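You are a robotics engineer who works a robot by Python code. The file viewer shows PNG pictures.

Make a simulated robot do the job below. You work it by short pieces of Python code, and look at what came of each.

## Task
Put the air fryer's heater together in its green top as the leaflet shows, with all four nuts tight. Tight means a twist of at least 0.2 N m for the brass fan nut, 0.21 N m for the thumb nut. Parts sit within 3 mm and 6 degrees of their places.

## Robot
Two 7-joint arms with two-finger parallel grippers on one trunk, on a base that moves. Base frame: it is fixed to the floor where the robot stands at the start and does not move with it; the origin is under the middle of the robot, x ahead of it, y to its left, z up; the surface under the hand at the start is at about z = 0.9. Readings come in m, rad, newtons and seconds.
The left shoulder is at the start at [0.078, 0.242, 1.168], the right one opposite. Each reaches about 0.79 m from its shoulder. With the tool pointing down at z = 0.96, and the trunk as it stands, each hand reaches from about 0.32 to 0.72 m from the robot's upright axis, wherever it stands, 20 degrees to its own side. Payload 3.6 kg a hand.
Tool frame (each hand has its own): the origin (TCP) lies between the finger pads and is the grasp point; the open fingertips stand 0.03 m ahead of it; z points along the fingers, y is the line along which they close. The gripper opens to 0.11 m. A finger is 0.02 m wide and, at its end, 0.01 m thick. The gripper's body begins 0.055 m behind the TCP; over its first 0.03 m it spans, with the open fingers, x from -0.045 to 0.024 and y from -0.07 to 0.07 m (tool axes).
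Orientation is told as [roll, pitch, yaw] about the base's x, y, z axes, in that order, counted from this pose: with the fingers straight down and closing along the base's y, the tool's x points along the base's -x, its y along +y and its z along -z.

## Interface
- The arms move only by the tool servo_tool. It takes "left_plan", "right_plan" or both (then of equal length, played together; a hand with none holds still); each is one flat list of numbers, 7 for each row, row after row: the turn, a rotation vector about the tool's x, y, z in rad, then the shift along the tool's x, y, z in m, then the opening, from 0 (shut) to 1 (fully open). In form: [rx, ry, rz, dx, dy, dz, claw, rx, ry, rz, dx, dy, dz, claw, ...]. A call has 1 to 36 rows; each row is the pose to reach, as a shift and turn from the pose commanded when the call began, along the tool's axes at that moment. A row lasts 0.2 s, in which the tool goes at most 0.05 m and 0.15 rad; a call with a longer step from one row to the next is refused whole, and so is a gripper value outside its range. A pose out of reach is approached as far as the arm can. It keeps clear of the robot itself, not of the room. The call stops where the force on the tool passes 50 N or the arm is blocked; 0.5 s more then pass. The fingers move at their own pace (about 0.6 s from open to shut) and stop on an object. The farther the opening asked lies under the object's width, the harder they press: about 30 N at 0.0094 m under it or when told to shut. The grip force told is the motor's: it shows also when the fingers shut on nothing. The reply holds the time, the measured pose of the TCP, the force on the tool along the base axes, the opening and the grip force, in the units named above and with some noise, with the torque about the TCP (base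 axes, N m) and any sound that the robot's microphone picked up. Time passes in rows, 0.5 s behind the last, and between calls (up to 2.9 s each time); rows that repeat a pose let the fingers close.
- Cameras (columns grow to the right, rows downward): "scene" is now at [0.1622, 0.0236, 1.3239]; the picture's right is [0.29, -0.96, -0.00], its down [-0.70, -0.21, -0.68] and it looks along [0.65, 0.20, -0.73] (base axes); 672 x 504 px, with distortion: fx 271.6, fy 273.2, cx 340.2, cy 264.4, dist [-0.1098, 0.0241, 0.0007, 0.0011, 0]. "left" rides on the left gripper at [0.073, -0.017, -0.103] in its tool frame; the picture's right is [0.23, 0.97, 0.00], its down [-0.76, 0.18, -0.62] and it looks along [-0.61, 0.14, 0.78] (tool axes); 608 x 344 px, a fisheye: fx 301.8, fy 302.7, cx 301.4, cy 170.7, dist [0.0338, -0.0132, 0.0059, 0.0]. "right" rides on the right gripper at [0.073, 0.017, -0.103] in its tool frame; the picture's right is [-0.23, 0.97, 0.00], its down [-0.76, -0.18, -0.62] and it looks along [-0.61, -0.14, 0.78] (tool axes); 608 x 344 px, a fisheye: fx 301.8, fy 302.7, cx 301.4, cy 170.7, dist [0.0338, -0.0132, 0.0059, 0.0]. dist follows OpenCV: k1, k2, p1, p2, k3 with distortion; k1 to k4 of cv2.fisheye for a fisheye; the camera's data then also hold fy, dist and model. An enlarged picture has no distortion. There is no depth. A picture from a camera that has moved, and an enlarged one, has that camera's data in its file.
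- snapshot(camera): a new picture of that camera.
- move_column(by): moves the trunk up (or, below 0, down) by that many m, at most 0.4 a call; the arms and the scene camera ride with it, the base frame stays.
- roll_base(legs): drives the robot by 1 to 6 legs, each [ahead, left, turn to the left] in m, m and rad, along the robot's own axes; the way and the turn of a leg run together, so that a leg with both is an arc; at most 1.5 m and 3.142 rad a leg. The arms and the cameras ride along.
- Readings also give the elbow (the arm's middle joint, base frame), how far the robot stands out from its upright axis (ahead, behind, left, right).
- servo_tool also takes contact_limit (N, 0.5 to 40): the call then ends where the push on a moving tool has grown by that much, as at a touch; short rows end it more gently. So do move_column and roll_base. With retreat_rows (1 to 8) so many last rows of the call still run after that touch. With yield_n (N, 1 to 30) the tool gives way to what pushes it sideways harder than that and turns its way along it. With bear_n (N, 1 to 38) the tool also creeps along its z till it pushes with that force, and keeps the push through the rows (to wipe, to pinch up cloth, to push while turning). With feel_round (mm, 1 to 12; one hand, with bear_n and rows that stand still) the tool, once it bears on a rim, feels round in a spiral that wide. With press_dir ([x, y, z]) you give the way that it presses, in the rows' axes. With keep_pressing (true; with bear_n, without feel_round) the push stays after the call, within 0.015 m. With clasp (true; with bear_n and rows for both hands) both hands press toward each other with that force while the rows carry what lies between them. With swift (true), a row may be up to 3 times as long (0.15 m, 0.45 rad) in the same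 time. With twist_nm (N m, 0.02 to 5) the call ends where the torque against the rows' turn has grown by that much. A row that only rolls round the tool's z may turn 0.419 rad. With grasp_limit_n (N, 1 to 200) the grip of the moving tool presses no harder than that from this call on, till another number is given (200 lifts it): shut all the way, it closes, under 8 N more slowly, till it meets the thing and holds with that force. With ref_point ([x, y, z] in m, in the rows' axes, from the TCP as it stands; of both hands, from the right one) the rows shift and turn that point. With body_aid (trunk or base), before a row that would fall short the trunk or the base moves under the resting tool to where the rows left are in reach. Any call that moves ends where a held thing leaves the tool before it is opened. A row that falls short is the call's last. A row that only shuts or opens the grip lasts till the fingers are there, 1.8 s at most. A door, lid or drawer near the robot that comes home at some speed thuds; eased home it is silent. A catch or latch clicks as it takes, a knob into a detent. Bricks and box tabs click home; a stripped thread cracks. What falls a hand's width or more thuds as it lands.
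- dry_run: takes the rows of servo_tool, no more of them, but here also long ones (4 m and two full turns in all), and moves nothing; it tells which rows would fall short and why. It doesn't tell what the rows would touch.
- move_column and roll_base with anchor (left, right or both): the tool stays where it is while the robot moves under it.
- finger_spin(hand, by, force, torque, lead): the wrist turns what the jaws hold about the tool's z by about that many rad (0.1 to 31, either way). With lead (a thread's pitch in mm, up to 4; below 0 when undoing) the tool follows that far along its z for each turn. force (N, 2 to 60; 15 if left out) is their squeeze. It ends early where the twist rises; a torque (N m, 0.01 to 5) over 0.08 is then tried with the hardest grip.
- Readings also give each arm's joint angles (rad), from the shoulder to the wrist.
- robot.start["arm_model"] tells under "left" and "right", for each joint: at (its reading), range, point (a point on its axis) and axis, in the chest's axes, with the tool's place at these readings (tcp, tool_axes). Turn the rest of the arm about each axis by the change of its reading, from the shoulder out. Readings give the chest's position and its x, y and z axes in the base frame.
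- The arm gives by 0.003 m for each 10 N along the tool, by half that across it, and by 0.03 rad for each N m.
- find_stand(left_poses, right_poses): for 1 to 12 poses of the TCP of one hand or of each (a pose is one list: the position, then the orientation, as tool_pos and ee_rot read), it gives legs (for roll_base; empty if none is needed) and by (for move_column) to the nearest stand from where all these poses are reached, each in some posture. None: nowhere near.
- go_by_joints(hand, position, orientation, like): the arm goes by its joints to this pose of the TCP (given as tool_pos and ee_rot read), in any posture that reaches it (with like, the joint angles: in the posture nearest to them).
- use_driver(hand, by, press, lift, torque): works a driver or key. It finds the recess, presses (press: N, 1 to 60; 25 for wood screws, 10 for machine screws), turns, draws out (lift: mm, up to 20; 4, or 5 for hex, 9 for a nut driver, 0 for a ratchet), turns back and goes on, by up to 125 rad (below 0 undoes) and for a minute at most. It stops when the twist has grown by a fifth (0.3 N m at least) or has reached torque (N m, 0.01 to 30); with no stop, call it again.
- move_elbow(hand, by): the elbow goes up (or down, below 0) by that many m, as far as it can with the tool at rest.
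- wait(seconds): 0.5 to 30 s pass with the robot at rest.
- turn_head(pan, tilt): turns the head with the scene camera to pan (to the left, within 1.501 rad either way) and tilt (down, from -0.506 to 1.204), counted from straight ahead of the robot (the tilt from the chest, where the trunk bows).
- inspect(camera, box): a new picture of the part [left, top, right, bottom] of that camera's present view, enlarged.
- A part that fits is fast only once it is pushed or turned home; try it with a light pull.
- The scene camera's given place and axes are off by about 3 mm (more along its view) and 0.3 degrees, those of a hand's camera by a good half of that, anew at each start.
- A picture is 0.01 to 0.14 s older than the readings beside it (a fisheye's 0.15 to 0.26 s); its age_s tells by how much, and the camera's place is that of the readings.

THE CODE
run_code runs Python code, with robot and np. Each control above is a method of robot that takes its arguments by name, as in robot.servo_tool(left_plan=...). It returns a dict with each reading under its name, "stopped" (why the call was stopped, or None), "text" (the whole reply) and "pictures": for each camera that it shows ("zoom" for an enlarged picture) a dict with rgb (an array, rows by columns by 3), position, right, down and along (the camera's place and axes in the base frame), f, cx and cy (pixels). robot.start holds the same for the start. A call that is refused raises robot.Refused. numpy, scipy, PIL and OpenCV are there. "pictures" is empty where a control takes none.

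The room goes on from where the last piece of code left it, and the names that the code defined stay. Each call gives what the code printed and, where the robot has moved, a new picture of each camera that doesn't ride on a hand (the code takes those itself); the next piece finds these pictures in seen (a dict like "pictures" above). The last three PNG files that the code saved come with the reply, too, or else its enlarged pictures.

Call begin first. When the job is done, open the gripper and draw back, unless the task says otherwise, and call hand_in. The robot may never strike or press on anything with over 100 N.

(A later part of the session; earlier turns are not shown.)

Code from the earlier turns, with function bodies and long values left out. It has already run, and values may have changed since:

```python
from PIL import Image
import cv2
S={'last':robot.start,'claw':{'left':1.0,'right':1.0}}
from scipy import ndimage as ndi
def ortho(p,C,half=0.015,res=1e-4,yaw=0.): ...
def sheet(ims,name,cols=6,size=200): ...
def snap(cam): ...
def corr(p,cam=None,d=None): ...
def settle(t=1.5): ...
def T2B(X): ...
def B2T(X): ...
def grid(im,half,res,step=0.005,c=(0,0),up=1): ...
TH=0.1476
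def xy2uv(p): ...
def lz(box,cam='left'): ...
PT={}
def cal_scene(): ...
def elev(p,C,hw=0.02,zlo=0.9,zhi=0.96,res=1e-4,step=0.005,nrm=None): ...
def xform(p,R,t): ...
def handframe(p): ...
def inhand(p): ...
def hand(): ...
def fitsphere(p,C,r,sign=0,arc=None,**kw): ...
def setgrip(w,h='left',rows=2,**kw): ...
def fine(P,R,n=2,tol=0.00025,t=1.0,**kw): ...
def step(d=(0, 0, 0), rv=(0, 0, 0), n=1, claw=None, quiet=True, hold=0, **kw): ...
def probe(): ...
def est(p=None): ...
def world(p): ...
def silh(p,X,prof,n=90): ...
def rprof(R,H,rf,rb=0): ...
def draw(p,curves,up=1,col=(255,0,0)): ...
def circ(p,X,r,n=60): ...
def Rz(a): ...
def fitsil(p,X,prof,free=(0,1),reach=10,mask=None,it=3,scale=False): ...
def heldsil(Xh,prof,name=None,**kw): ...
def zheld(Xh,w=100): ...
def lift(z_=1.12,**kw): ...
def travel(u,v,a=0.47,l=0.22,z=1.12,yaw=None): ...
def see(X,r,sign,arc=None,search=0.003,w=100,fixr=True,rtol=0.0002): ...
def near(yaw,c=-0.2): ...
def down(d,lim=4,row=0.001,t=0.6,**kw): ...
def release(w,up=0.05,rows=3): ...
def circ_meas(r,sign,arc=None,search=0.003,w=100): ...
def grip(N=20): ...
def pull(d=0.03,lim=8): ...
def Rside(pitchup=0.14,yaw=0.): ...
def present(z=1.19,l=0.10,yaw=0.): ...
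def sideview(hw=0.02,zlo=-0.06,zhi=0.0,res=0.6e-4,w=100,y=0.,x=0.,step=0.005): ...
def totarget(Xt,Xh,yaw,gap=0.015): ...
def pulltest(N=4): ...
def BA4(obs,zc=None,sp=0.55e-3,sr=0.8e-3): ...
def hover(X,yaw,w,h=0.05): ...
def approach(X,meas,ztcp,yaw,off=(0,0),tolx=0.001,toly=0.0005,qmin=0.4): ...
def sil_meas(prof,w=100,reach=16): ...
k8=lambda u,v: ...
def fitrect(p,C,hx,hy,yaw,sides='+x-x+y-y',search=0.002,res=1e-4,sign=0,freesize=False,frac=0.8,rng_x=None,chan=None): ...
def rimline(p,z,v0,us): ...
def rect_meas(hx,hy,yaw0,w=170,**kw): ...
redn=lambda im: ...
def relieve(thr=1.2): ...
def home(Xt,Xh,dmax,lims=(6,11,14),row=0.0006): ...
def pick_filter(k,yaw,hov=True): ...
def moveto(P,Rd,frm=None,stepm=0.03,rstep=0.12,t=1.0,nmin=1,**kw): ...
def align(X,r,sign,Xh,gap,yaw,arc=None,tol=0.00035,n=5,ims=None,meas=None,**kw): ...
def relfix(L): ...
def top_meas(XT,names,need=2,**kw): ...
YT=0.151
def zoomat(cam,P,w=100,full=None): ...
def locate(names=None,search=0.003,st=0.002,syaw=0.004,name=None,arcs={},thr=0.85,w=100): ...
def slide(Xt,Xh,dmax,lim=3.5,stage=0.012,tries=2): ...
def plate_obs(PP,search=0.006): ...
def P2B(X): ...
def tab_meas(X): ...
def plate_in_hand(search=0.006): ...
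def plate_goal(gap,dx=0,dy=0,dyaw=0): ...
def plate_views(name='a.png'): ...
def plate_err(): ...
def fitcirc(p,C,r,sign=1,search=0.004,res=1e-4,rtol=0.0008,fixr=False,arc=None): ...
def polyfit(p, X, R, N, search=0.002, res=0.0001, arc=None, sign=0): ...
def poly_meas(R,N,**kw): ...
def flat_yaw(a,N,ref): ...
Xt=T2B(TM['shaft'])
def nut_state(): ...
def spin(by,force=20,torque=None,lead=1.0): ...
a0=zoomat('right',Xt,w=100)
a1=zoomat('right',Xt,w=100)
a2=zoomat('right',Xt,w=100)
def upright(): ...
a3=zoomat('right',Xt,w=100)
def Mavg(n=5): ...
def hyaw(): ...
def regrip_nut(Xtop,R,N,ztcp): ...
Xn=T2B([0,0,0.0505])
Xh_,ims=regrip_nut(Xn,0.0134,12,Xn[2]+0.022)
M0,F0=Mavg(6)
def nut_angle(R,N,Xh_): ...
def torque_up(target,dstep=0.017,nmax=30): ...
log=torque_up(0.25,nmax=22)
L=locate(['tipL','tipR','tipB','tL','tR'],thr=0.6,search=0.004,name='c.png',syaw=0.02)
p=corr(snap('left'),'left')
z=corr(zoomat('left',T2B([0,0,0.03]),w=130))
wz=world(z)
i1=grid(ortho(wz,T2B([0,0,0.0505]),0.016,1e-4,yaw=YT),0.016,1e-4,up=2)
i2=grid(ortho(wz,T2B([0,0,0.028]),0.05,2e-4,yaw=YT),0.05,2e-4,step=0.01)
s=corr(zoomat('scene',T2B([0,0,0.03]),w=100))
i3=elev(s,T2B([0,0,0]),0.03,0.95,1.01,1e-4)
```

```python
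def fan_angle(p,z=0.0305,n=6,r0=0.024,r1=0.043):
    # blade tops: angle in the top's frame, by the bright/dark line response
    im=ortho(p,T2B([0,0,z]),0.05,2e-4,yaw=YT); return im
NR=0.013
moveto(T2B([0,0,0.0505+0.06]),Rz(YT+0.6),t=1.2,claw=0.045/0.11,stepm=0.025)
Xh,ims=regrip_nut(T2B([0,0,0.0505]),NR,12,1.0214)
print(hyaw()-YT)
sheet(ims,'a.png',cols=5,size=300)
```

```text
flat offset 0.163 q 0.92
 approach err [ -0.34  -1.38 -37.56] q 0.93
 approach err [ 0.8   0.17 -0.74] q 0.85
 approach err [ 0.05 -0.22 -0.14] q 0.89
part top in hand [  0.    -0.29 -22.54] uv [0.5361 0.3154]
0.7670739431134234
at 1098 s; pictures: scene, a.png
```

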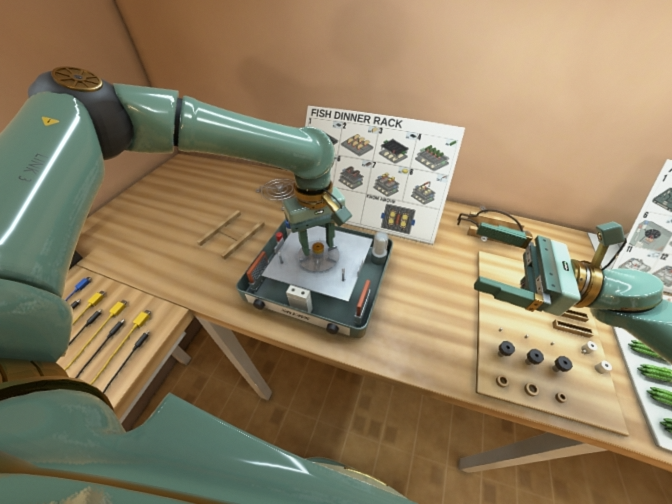

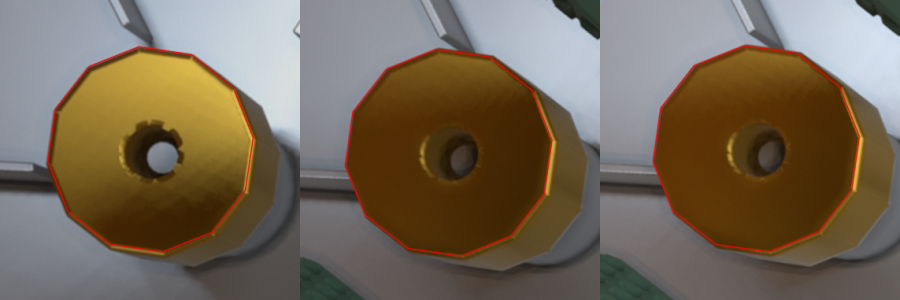

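```python
def fanview():
    s=corr(zoomat('scene',T2B([0,0,0.025]),w=70)); return grid(ortho(s,T2B([0,0,0.031]),0.05,2e-4,yaw=YT),0.05,2e-4,step=0.01)
def nutA():
    z=corr(zoomat('left',T2B([0,0,0.0505]),w=110)); y=hyaw()
    f=polyfit(world(z),T2B([0,0,0.0505]),NR,12,arc=lambda e:np.abs(e@[np.cos(y),np.sin(y)])>0.45); return f['a']-YT,f['score']
fv0=fanview()
r=grip(200); M0,F0_=Mavg(4); y0=hyaw(); n0=nutA(); print('M0',M0,'F',F0_,'nut',n0)
r=step(rv=[0,0,-0.2],n=10,claw=0.0,twist_nm=0.24)
print(r['text'][:900])
for i in range(3):
    r=settle(0.5); print(r['time_s'],r['left_moment'],r['left_mean force'],r['left_ee_rot'])
print('hand turned',hyaw()-y0,'nut',nutA())
fv1=fanview(); sheet([fv0,fv1],'a.png',cols=2,size=600)
```

```text
grip w 0.0255 N 29.8 F [-0.8, -0.75, 0.36] M [0.02, 0.05, 0.04]
M0 [-0.0275  0.0125  0.02  ] F [-0.76   -1.085   0.0775] nut (np.float64(0.23129127608799474), 0.8460507580911919)
time_s: 1106.2
left_tool_pos: [0.4843, 0.3917, 1.023]
left_ee_rot: [-0.003, -0.003, 0.73]
left_contact_force: [3.6, -1.0, 1.3]
left_moment: [-0.02, -0.06, 0.16]
left_grip_width: 0.0254
left_grip_force: 29.7
left_joint angles: [1.923, 0.637, -2.128, 1.621, 2.169, -1.382, 1.864]
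left_elbow: [0.2676, 0.5499, 1.3185]
right_tool_pos: [0.4836, 0.0656, 1.129]
right_ee_rot: [3.139, 1.522, 1.702]
right_contact_force: [1.0, 0.5, 0.1]
right_moment: [0.0, 0.02, 0.0]
right_grip_width: 0.11
right_grip_force: 0.1
right_joint angles: [1.005, 0.904, -1.141, 1.738, -0.545, 0.946, -1.922]
right_elbow: [0.3068, -0.3268, 1.1441]
left joints allow a turn about the tool's z of: [5.236, -1.396]
trunk travel left (down, up): [-0.381, 0.383]
robot x, y, heading: [0.0125, 0.1047, 0.143]
stands out: [0.559, 0.315, 0.485, 0.546]
chest position: [0.0452, 0.109, 1.264]
chest axes: [[0.9863, 0.1401, -0.0873], [-0.1407,
1106.7 [-0.02, -0.04, 0.1] [2.49, -0.16, 1.45] [-0.002, -0.003, 0.727]
1107.2 [-0.01, -0.06, 0.07] [2.54, -0.77, 1.68] [-0.003, -0.003, 0.727]
1107.7 [0.01, -0.06, 0.14] [3.01, -0.53, 1.16] [-0.003, -0.003, 0.727]
hand turned -0.19405755348967435 nut (np.float64(0.14216878611922254), 0.8921766072946138)
at 1108 s; pictures: scene, a.png
```

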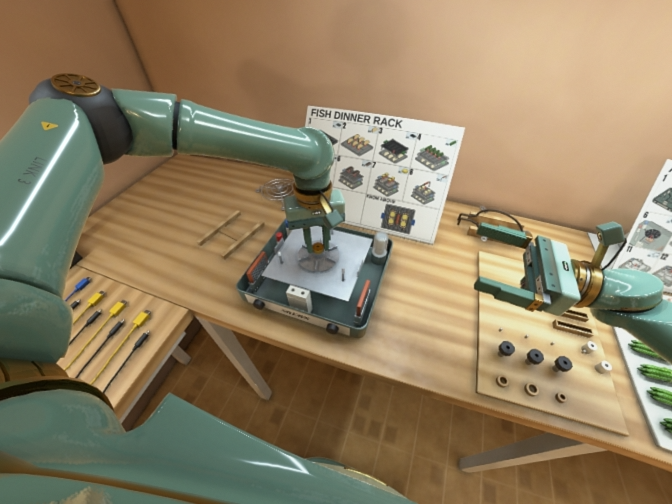

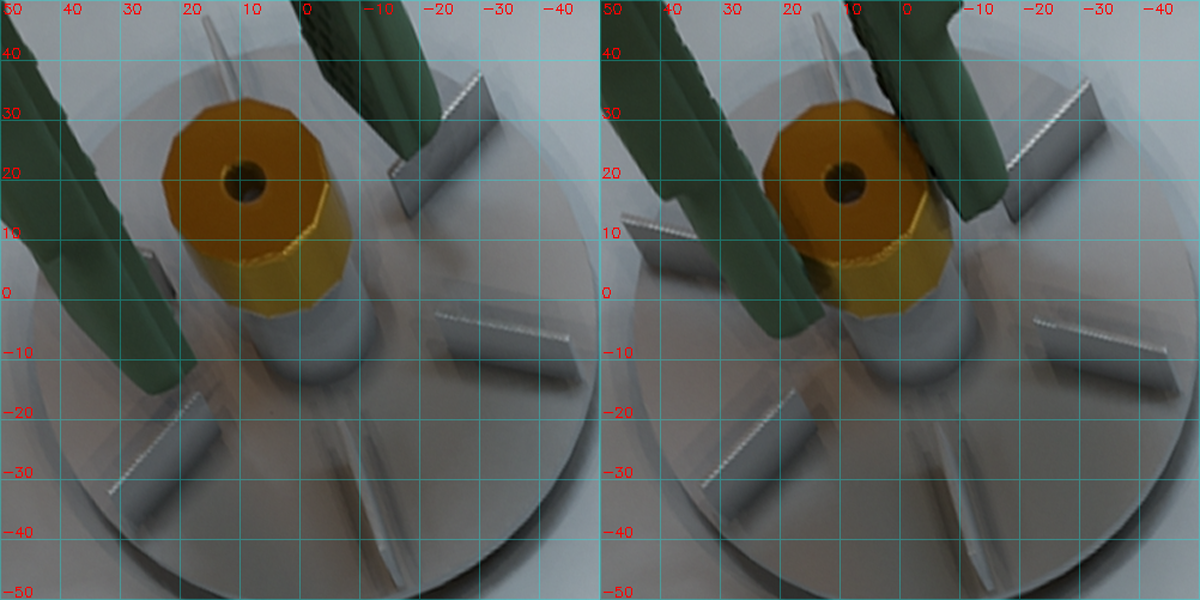

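```python
def hd(r): return [l for l in r['text'].split('\n') if 'heard' in l]
def tstep(a=0.15,n=8,tw=0.3,meas=None):
    r=step(rv=[0,0,-a],n=n,claw=0.0,twist_nm=tw); m0=r['left_moment'][2]; st=r['stopped']; h_=hd(r)
    ms=[]
    for i in range(4): r=settle(0.5); ms.append(r['left_moment'][2]); h_+=hd(r)
    print('yaw %.3f'%(hyaw()-YT),'Mz',m0,ms,'mean %.3f'%np.mean(ms),'F',r['left_mean force'],'w',r['left_grip_width'],'stop',st,h_, ('nut %.3f q%.2f'%meas()) if meas else '')
    return np.mean(ms),st,h_
fvs=[fv1]
for i in range(3):
    m,st,h_=tstep(meas=nutA,tw=0.16); fvs.append(fanview())
    if m>0.24 or st or h_: break
sheet(fvs,'a.png',cols=4,size=400)
```

```text
yaw 0.560 Mz 0.0 [0.0, -0.01, -0.03, -0.04] mean -0.020 F [0.17, 0.9, 0.02] w 0.0254 stop stopped in row 3 (left hand): the torque grew by the amount asked; the commanded pose is now the measured one [] nut 0.139 q0.87
at 1111 s; pictures: scene, a.png
```

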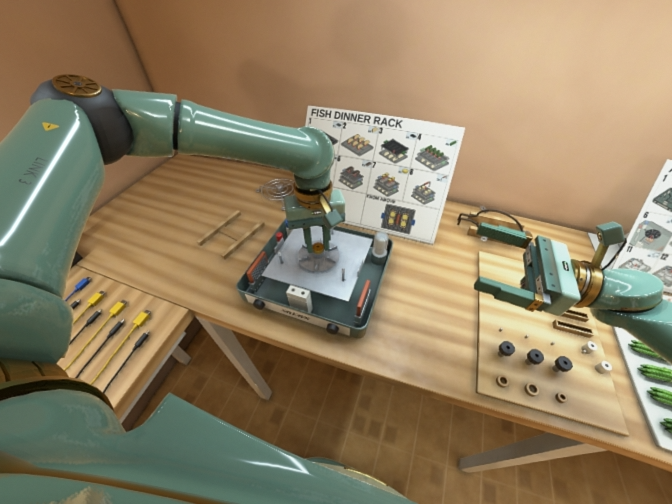

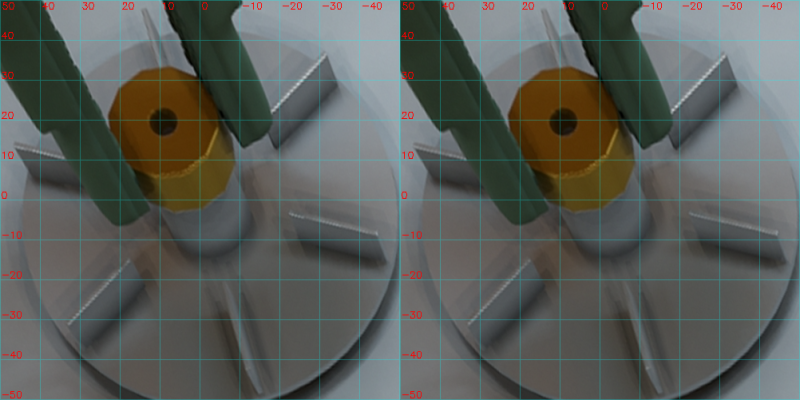

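```python
for tw in (0.2,0.24):
    print('tw',tw); m,st,h_=tstep(a=0.2,n=10,meas=nutA,tw=tw); fvs.append(fanview())
    if not st or h_: break
sheet(fvs,'a.png',cols=4,size=400)
```

```text
tw 0.2
yaw 0.542 Mz 0.0 [-0.03, -0.03, -0.02, 0.02] mean -0.015 F [0.36, 0.86, 0.31] w 0.0254 stop stopped in row 3 (left hand): the torque grew by the amount asked; the commanded pose is now the measured one [] nut 0.125 q0.85
tw 0.24
yaw 0.526 Mz -0.08 [-0.05, -0.01, -0.06, -0.03] mean -0.037 F [-1.17, -0.39, 1.44] w 0.0254 stop stopped in row 3 (left hand): the torque grew by the amount asked; the commanded pose is now the measured one [] nut 0.119 q0.89
at 1117 s; pictures: scene, a.png
```

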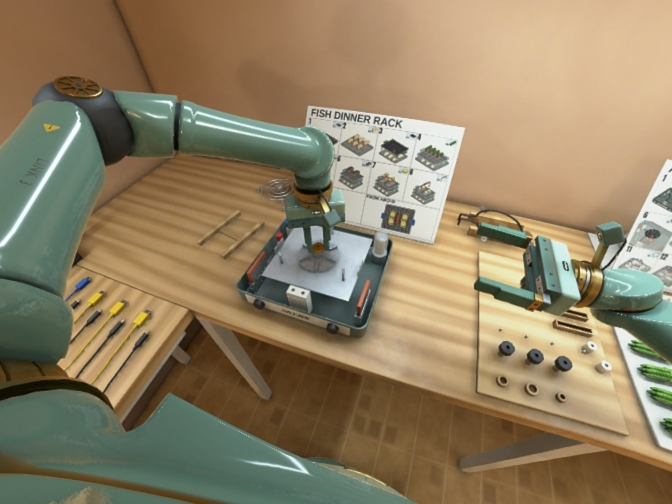

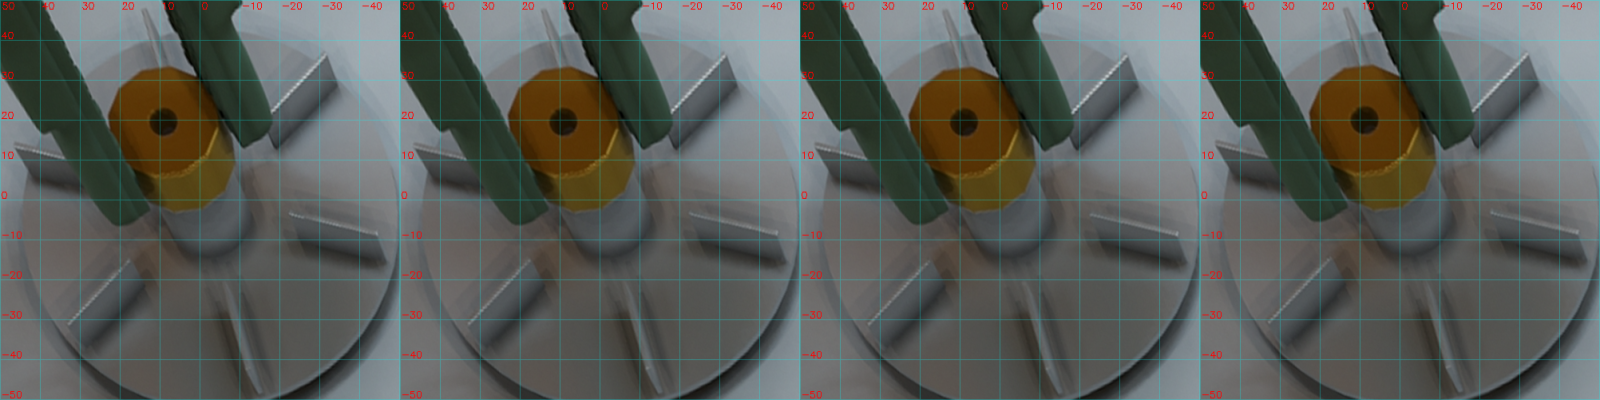

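```python
M0,_=Mavg(4); print('base',M0)
m,st,h_=tstep(a=0.2,n=10,meas=nutA,tw=0.30); fvs.append(fanview())
sheet(fvs[-2:],'a.png',cols=2,size=500)
```

```text
base [-0.0075  0.02   -0.0125]
yaw 0.484 Mz -0.04 [0.01, -0.06, -0.03, -0.04] mean -0.030 F [-1.09, 0.1, 1.07] w 0.0254 stop stopped in row 4 (left hand): the torque grew by the amount asked; the commanded pose is now the measured one [] nut 0.088 q0.92
at 1122 s; pictures: scene, a.png
```

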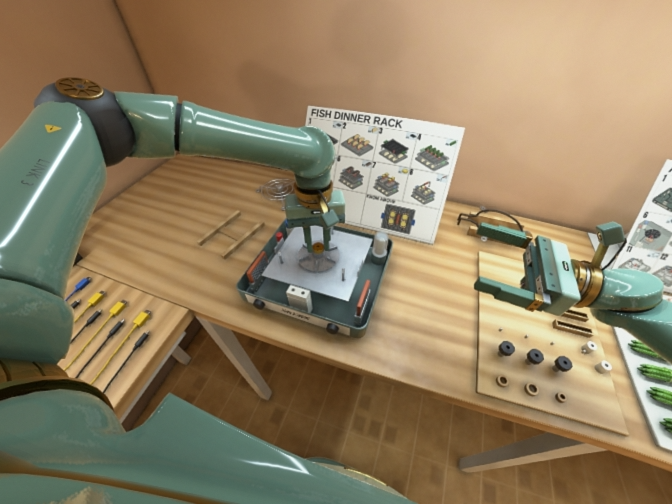

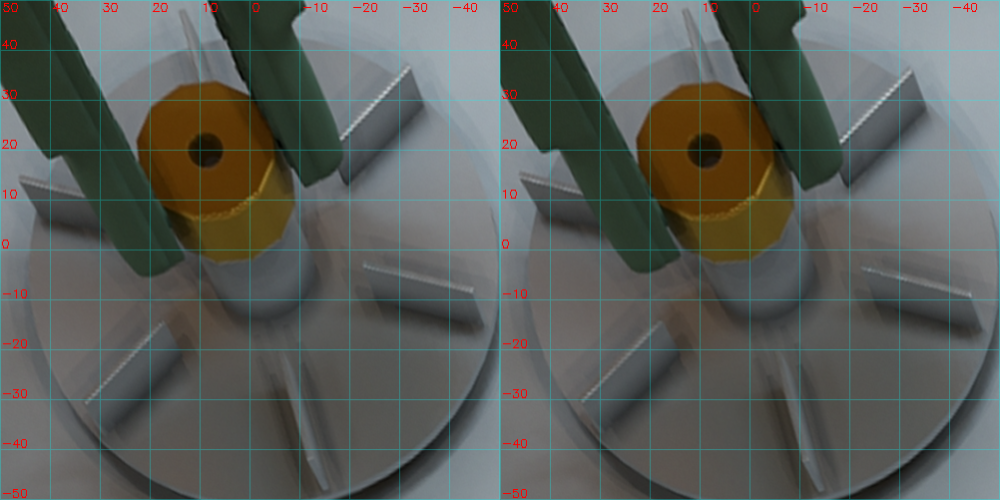

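```python
def fanA(cam='scene',z=0.0315):
    p=corr(zoomat(cam,T2B([0,0,0.027]),w=70 if cam=='scene' else 200)); p=world(p) if cam=='left' else p
    res=2e-4; im=ortho(p,T2B([0,0,z]),0.055,res,yaw=YT); n=im.shape[0]//2; g=im.astype(float).mean(2); rid=ndi.gaussian_filter(g,1.2)-ndi.gaussian_filter(g,4)
    rr=np.linspace(0.026,0.042,17); best=None; A=np.radians(np.arange(0,60,0.5))
    t=A[:,None,None]+np.radians(60)*np.arange(6)[None,:,None]
    for dx in np.arange(-0.004,0.0041,0.0004):
        for dy in np.arange(-0.004,0.0041,0.0004):
            x=dx+rr*np.cos(t); y=dy+rr*np.sin(t)
            sc=np.tanh(ndi.map_coordinates(rid,[n-x/res,n-y/res],order=1)/12).mean((1,2)); k=sc.argmax()
            if best is None or sc[k]>best[0]: best=(sc[k],A[k],dx,dy)
    for k in range(6):
        a=best[1]+k*np.pi/3; P=[(int(n-(best[3]+r*np.sin(a))/res),int(n-(best[2]+r*np.cos(a))/res)) for r in (0.046,0.052)]; cv2.line(im,P[0],P[1],(255,0,0),2)
    print('fan',cam,'angle %.1f'%np.degrees(best[1]),'score %.2f'%best[0],'centre',np.round(best[2:],4)); return best[1],im
r=step(claw=0.054/0.11,hold=2); print(hd(r))
step([0,0,0.012],n=3,contact_limit=5)
moveto(T2B([0,0,0.085]),Rz(YT+np.radians(15)),t=1.2)
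NUT0=nutA(); print('nut',NUT0)
a,i1=fanA('scene'); a2,i2=fanA('left')
sheet([i1,i2],'a.png',cols=2,size=550)
```

```text
[]
nut (np.float64(0.07688553800020773), 0.7640573766773212)
fan scene angle 15.0 score 0.48 centre [0.0024 0.0004]
fan left angle 15.0 score 0.75 centre [ 0.002  -0.0004]
at 1126 s; pictures: scene, a.png
```

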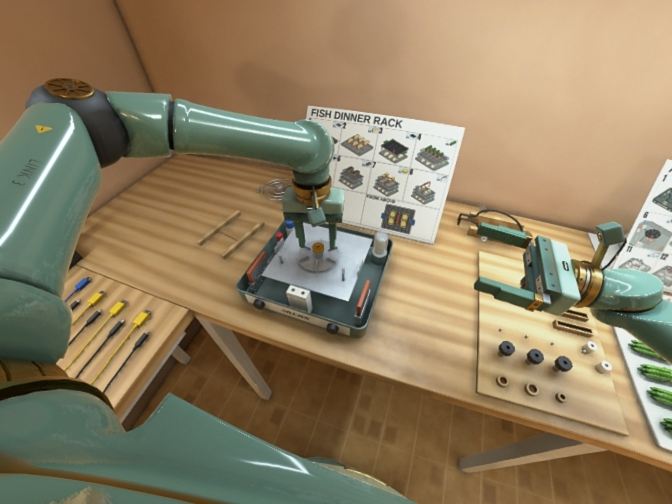

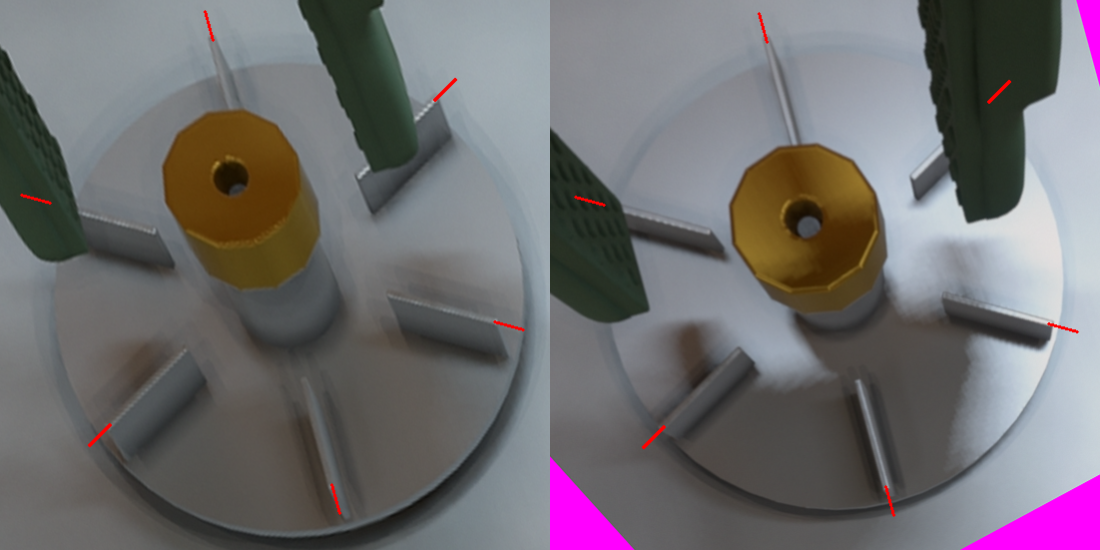

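```python
r=moveto(T2B([0,0,0.0585]),Rz(YT+np.radians(15)),t=1.0,stepm=0.003,contact_limit=3); print(r['stopped'],B2T(est()[1]),r['left_mean force'])
m=poly_meas(NR,12,arc=lambda e:np.abs(e@[np.cos(YT+.26),np.sin(YT+.26)])>0.3); f=m(T2B([0,0,0.0505])); print('nut in hand',((f['X']-f['frm'][1])@f['frm'][0]*1e3).round(2),f['q'])
r=step(rv=[0,0,0.12],n=8,twist_nm=0.15); print(r['stopped'],r['left_moment'],r['left_contact_force'])
r=step(rv=[0,0,0.18],n=36,twist_nm=0.25); print(r['stopped'],r['left_moment'],r['left_contact_force'],hd(r)); settle(1)
print('yaw',np.degrees(hyaw()-YT),'nut',nutA()); a,i1=fanA('scene',0.0345); a2,i2=fanA('left',0.0345)
sheet([i1,i2],'a.png',cols=2,size=550)
```

```text
None [-0.00096008 -0.00031951  0.0577793 ] [-0.1, 0.05, -0.13]
nut in hand [ 1.11 -0.65 -7.28] 0.8341389897658288
None [0.01, 0.01, -0.01] [-0.4, -0.6, 0.2]
None [0.04, 0.02, -0.09] [0.8, 1.5, 1.2] []
yaw 31.835653695892315 nut (np.float64(0.16756549640586346), 0.9047826653191895)
fan scene angle 23.5 score 0.42 centre [-0.0008 -0.0008]
fan left angle 23.5 score 0.67 centre [ 0.     -0.0012]
at 1143 s; pictures: scene, a.png
```

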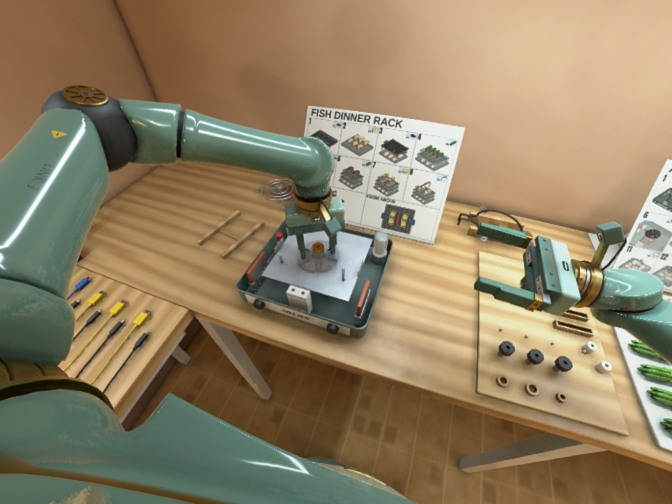

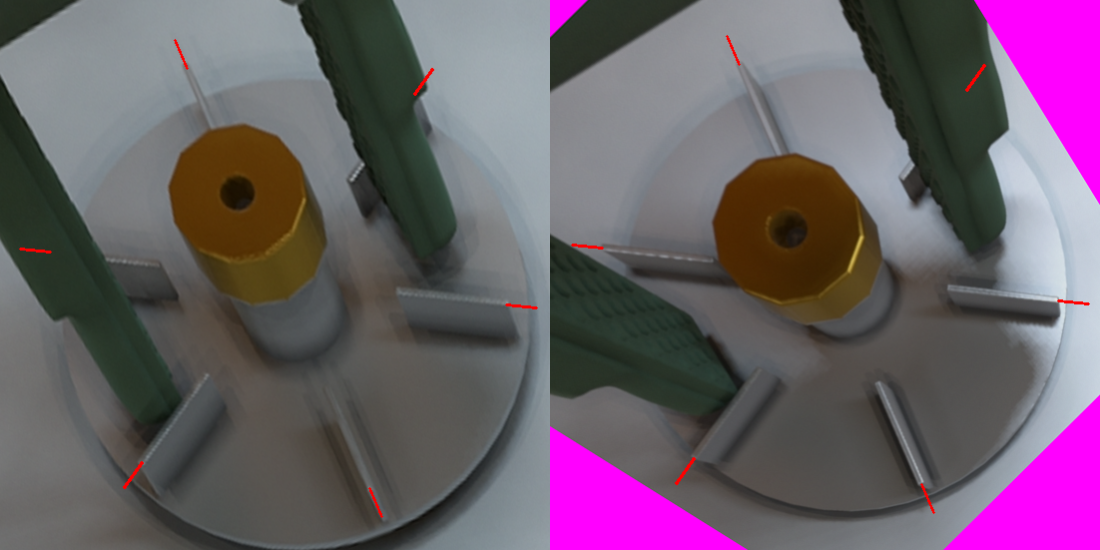

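```python
r=step(rv=[0,0,0.18],n=36,twist_nm=0.25); print(r['stopped'],r['left_moment'],r['left_contact_force'],hd(r)); settle(1)
print('yaw',np.degrees(hyaw()-YT),'nut',nutA()); a,i1=fanA('scene',0.0345); a2,i2=fanA('left',0.0345)
step(rv=[0,0,-0.1],n=2); r=step([0,0,0.014],n=5,contact_limit=4); print(r['stopped']); settle(1)
print('nut',nutA()); a2,i3=fanA('left',0.0345)
sheet([i1,i2,i3],'a.png',cols=3,size=450)
```

```text
stopped in row 7 (left hand): the torque grew by the amount asked; the commanded pose is now the measured one [0.06, -0.05, -0.08] [1.6, 2.7, -1.6] []
yaw 33.42701550058025 nut (np.float64(0.1876531249736377), 0.9300631461176685)
fan scene angle 25.5 score 0.42 centre [-0.0008 -0.0008]
fan left angle 25.5 score 0.66 centre [ 0.     -0.0016]
None
nut (np.float64(0.18532566805654935), 0.9263711663255113)
fan left angle 25.5 score 0.70 centre [-0.0004 -0.0016]
at 1149 s; pictures: scene, a.png
```

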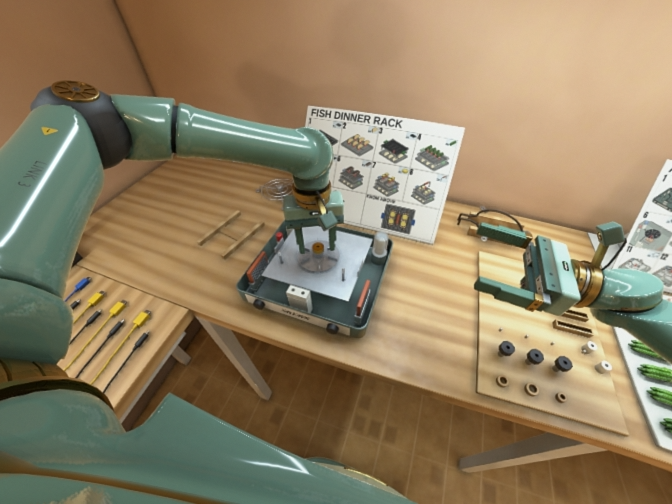

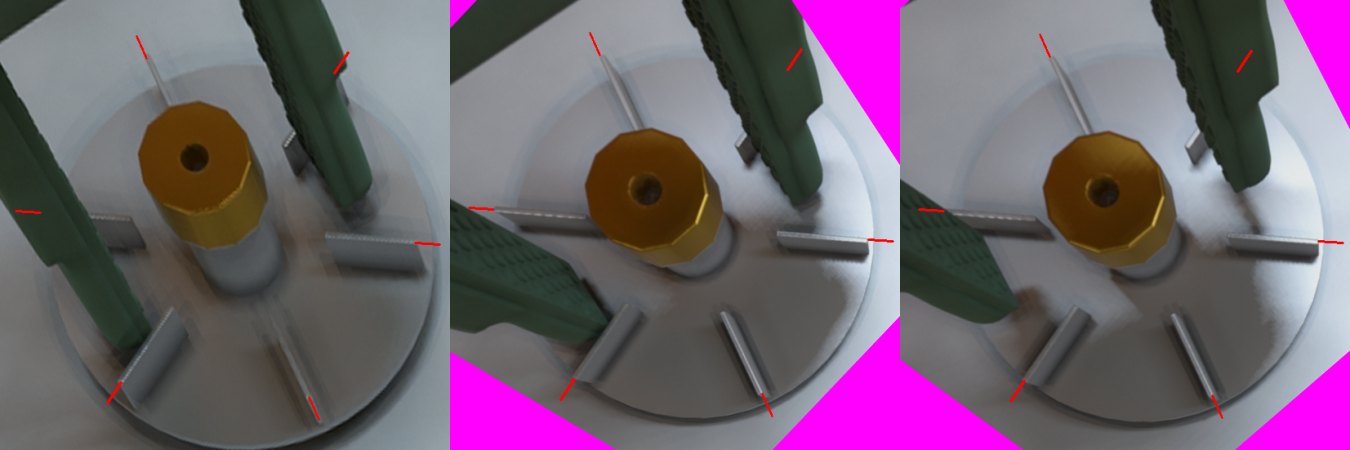

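```python
r=moveto(T2B([0,-0.0008,0.0585]),Rz(hyaw()),t=0.5,stepm=0.003,contact_limit=3); print(r['stopped'],B2T(est()[1]))
r=step(rv=[0,0,0.085],n=8,twist_nm=0.12); print(r['stopped'],r['left_moment'],r['left_contact_force'])
for i in range(3):
    r=step(rv=[0,0,0.072],n=36,twist_nm=0.33); print(r['stopped'],r['left_moment'],r['left_contact_force'],hd(r)); settle(1)
    print('yaw',np.degrees(hyaw()-YT),'nut',nutA()); a2,i2=fanA('left',0.0345)
    if a2>np.radians(31.4) or hd(r): break
step(rv=[0,0,-0.1],n=2); r=step([0,0,0.018],n=6,contact_limit=4); print(r['stopped']); settle(1)
print('nut',nutA()); a2,i3=fanA('left',0.0345)
sheet([i2,i3],'a.png',cols=2,size=450)
```

```text
None [ 0.00036204 -0.00165586  0.05838749]
None [0.05, -0.01, 0.0] [1.4, 0.3, -1.7]
None [0.05, -0.03, -0.11] [-0.5, 2.7, -0.2] []
yaw 36.44766981811416 nut (np.float64(0.18883211877179665), 0.9563006040451516)
fan left angle 28.0 score 0.68 centre [-0.0012 -0.0028]
None [0.02, -0.09, -0.05] [1.2, 1.5, -0.9] []
yaw 40.52638275094335 nut (np.float64(0.2108605616561046), 0.9761006310492093)
fan left angle 32.0 score 0.67 centre [-0.0012 -0.0028]
None
nut (np.float64(0.20971412899242722), 0.9356188945986385)
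fan left angle 32.5 score 0.71 centre [-0.0004 -0.0012]
at 1173 s; pictures: scene, a.png
```

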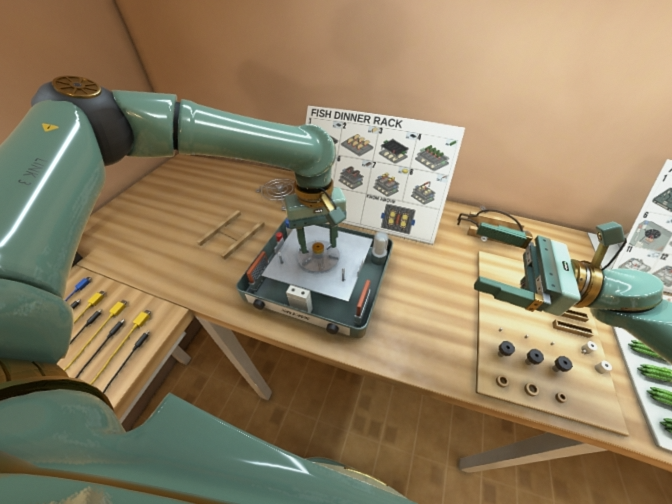

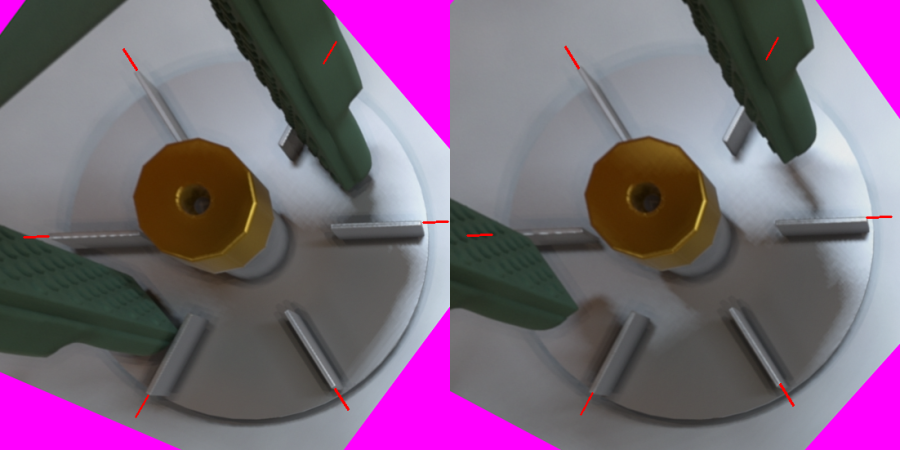

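```python
step(claw=0.04/0.11,hold=1)
moveto(T2B([0,0,0.0505+0.04]),Rz(YT+0.72),t=1.2)
Xh,ims=regrip_nut(T2B([0,0,0.0505]),NR,12,1.0214)
if Xh is not None:
    r=grip(200); M0,_=Mavg(3); print(M0,nutA())
    for i in range(3):
        m,st,h_=tstep(a=0.2,n=10,meas=nutA,tw=0.30 if i==0 else max(0.18,0.30-max(m,0)*0.6))
        if st or h_: break
    a2,i3=fanA('left',0.0345); sheet([i3],'a.png',size=500)
```

```text
flat offset 0.022 q 0.88
 approach err [  1.16  -0.08 -18.24] q 0.88
 approach err [-0.04 -0.33  1.15] q 0.92
part top in hand [-2.000e-02 -2.800e-01 -2.125e+01] uv [0.536  0.3155]
grip w 0.0257 N 30.2 F [-0.26, -0.78, 1.57] M [0.0, 0.05, -0.03]
[-0.01333333  0.01333333 -0.01      ] (np.float64(0.20838195376185534), 0.9344989588863366)
yaw 0.544 Mz 0.19 [0.06, 0.08, 0.07, 0.1] mean 0.078 F [2.38, -0.93, 1.28] w 0.0254 stop None [] nut 0.102 q0.92
yaw 0.346 Mz 0.23 [0.08, 0.09, 0.08, 0.08] mean 0.083 F [0.44, -2.24, 1.27] w 0.0254 stop None [] nut -0.049 q0.93
yaw 0.313 Mz -0.04 [-0.06, -0.05, 0.02, -0.06] mean -0.037 F [-1.37, 0.29, 1.35] w 0.0257 stop stopped in row 3 (left hand): the torque grew by the amount asked; the commanded pose is now the measured one [] nut -0.076 q0.91
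fan left angle 24.0 score 0.61 centre [-0.0004 -0.0008]
at 1198 s; pictures: scene, a.png
```

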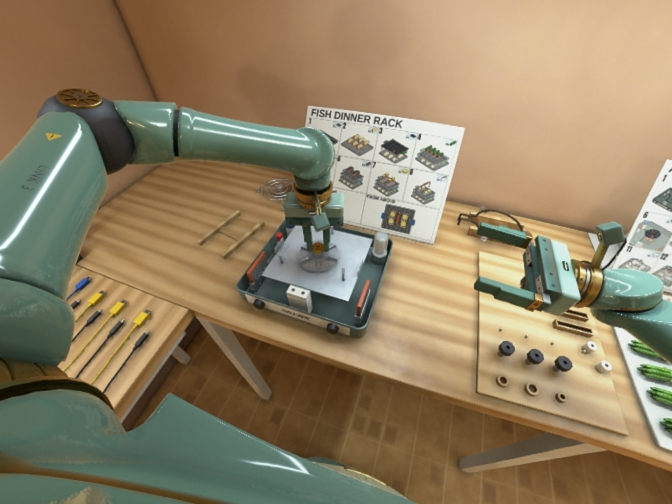

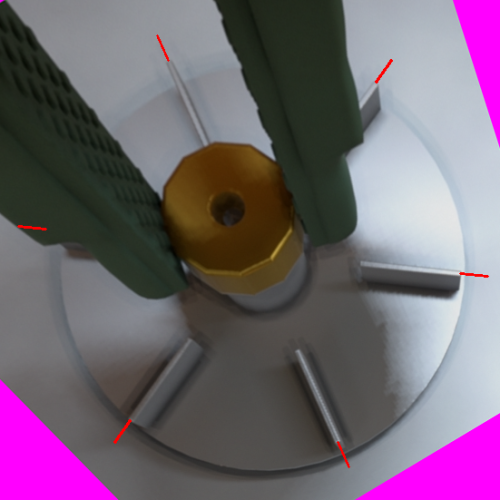

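```python
r=step(claw=0.054/0.11,hold=2); print(hd(r))
moveto(T2B([0,0,0.07]),Rz(YT+np.radians(24)),t=1.0); print('nut',nutA())
r=moveto(T2B([0,0,0.0585]),Rz(YT+np.radians(24)),t=0.5,stepm=0.003,contact_limit=3); print(r['stopped'],B2T(est()[1]))
y=hyaw()-YT
r=step(rv=[0,0,np.radians(31)-y],n=8,twist_nm=0.12); print(r['stopped'])
r=step(rv=[0,0,np.radians(5)],n=24,twist_nm=0.2); print(r['stopped'],r['left_moment']); settle(0.5)
step(rv=[0,0,-0.1],n=2); r=step([0,0,0.02],n=6,contact_limit=4); print(r['stopped']); settle(1)
print('nut',nutA()); a2,i3=fanA('left',0.0345)
moveto(T2B([0,0,0.13]),Rz(YT),t=1.5)
L=locate(['tipL','tipR','tL','tR'],thr=0.6)
z=world(corr(zoomat('left',T2B([0,0,0.05]),w=110))); f=polyfit(z,T2B([0,0,0.0505]),NR,12); print('nut centre',B2T(f['X']),f['score'])
sheet([i3]+S['lims'],'a.png',size=350,cols=5)
```

```text
[]
nut (np.float64(-0.06802453556138473), 0.9505392643175381)
None [-0.00230259 -0.00075727  0.05894819]
None
None [0.04, -0.1, -0.11]
None
nut (np.float64(-0.04346592086026321), 0.9322708664895536)
fan left angle 27.5 score 0.71 centre [-0.0016 -0.0024]
locate ['tipL'] t [0.4835 0.39   0.9484] shift mm [ 0.38 -0.68 -0.08] sdz 0.97 tilt/yaw mrad [0. 0. 0.] maxres 0.00
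nut centre [ 4.01853478e-05 -1.46325103e-03  5.05000000e-02] 0.9938864010146187
at 1215 s; pictures: scene, a.png
```

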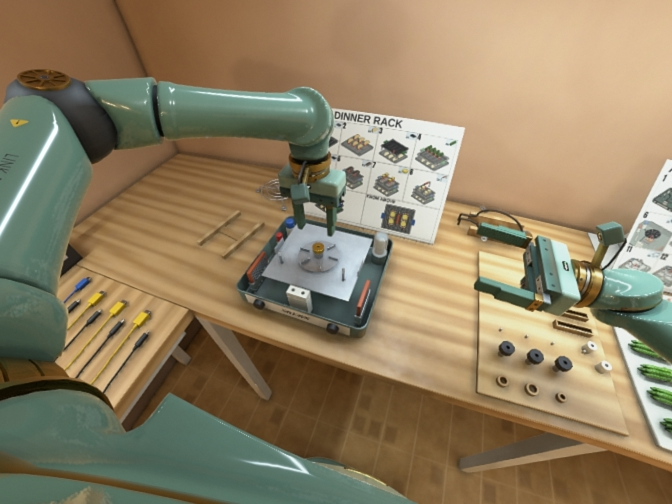

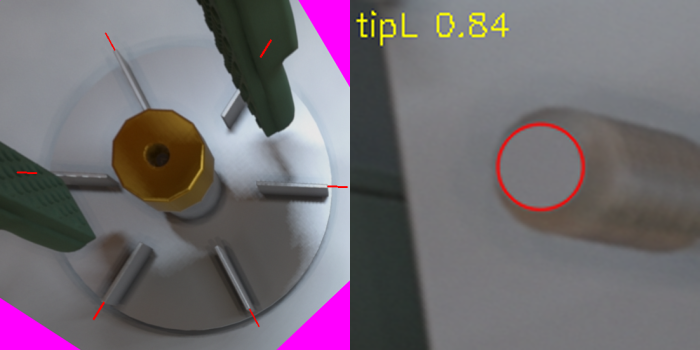

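```python
print({k:xy2uv(PT[k]).round(4) for k in ('sp1','sp2','sp3','pinL','pinM','pinR','brass','shaft')})
moveto(T2B([-0.03,-0.03,0.19]),Rz(YT),t=0)
travel(-0.02,-0.46,z=1.14,yaw=TH)
X=PT['sp1'].copy(); hover(X,TH,0.04,h=0.06)
p=corr(snap('left'),'left'); Image.fromarray(cv2.resize(p['rgb'],None,fx=2,fy=2,interpolation=cv2.INTER_CUBIC)).save('a.png')
z=world(corr(zoomat('left',X,w=140))); s=corr(zoomat('scene',X+[0.015,0.012,-0.01],w=70))
sheet([grid(ortho(z,X,0.02,1e-4,yaw=TH),0.02,1e-4),s['rgb']],'b.png',cols=2,size=600)
```

```text
{'sp1': array([ 0.4916, -0.309 ]), 'sp2': array([ 0.5286, -0.2897]), 'sp3': array([ 0.7054, -0.1957]), 'pinL': array([ 0.5144, -0.1079]), 'pinM': array([ 0.5154, -0.1615]), 'pinR': array([ 0.5159, -0.2152]), 'brass': array([ 0.6892, -0.0903]), 'shaft': array([ 0.4357, -0.297 ])}
drive -> [-0.0192 -0.4616] 0.153 stands out [0.528, 0.315, 0.514, 0.545]
left pos [0.4802, -0.1656, 1.1394] rot [-0.002, 0.002, 0.161] F [0.4, -1.0, -0.5] M [0.02, -0.02, -0.03] w 0.0543 gf 0.1
at 1227 s; pictures: scene, a.png, b.png
```

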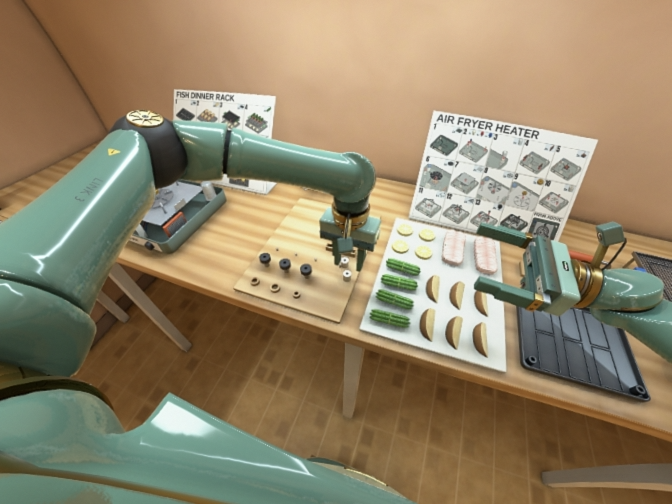

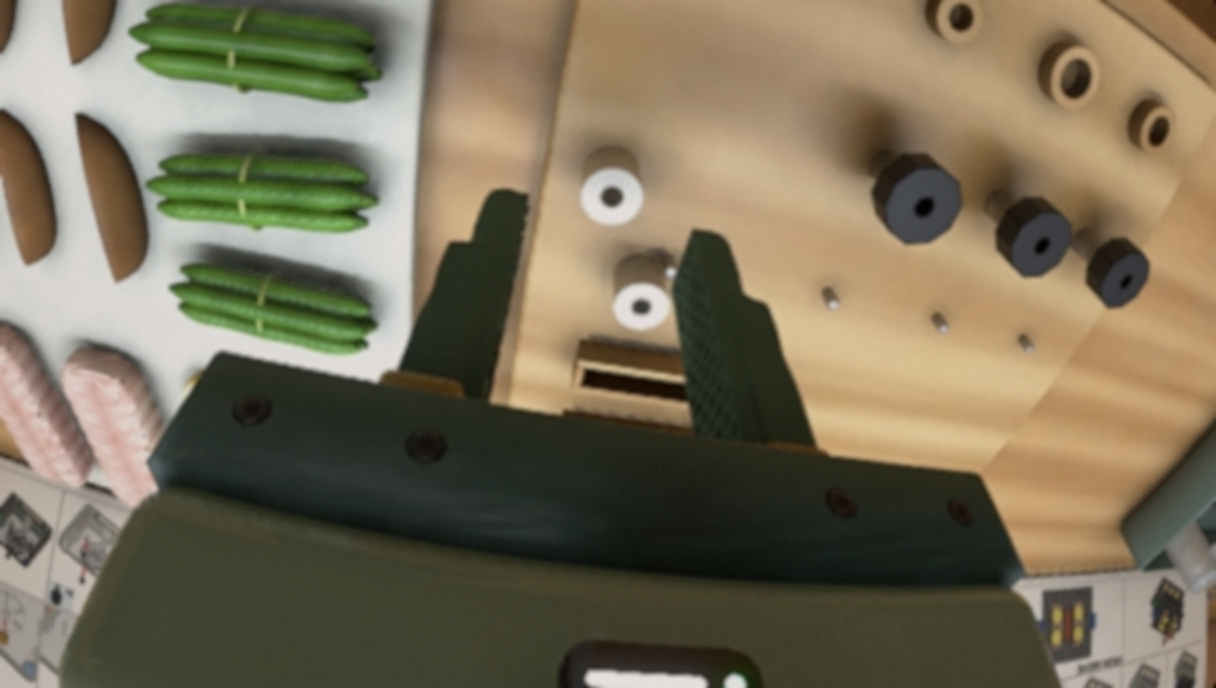

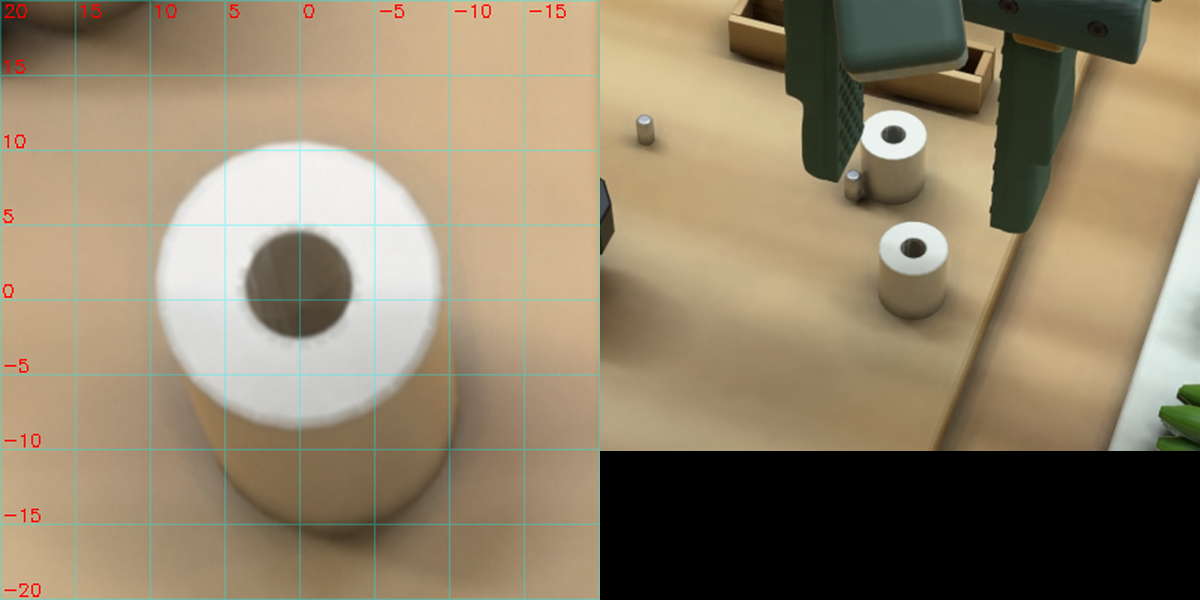

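```python
a=lz([405,185,485,245],'scene'); b=lz([520,150,600,210],'scene'); c=lz([455,190,535,250],'scene')
Image.fromarray(cv2.resize(a['rgb'],None,fx=2,fy=2,interpolation=cv2.INTER_CUBIC)).save('a.png')
Image.fromarray(cv2.resize(b['rgb'],None,fx=1.5,fy=1.5,interpolation=cv2.INTER_CUBIC)).save('b.png')
Image.fromarray(cv2.resize(c['rgb'],None,fx=2,fy=2,interpolation=cv2.INTER_CUBIC)).save('c.png')
```

```text
at 1227 s; pictures: a.png, b.png, c.png
```

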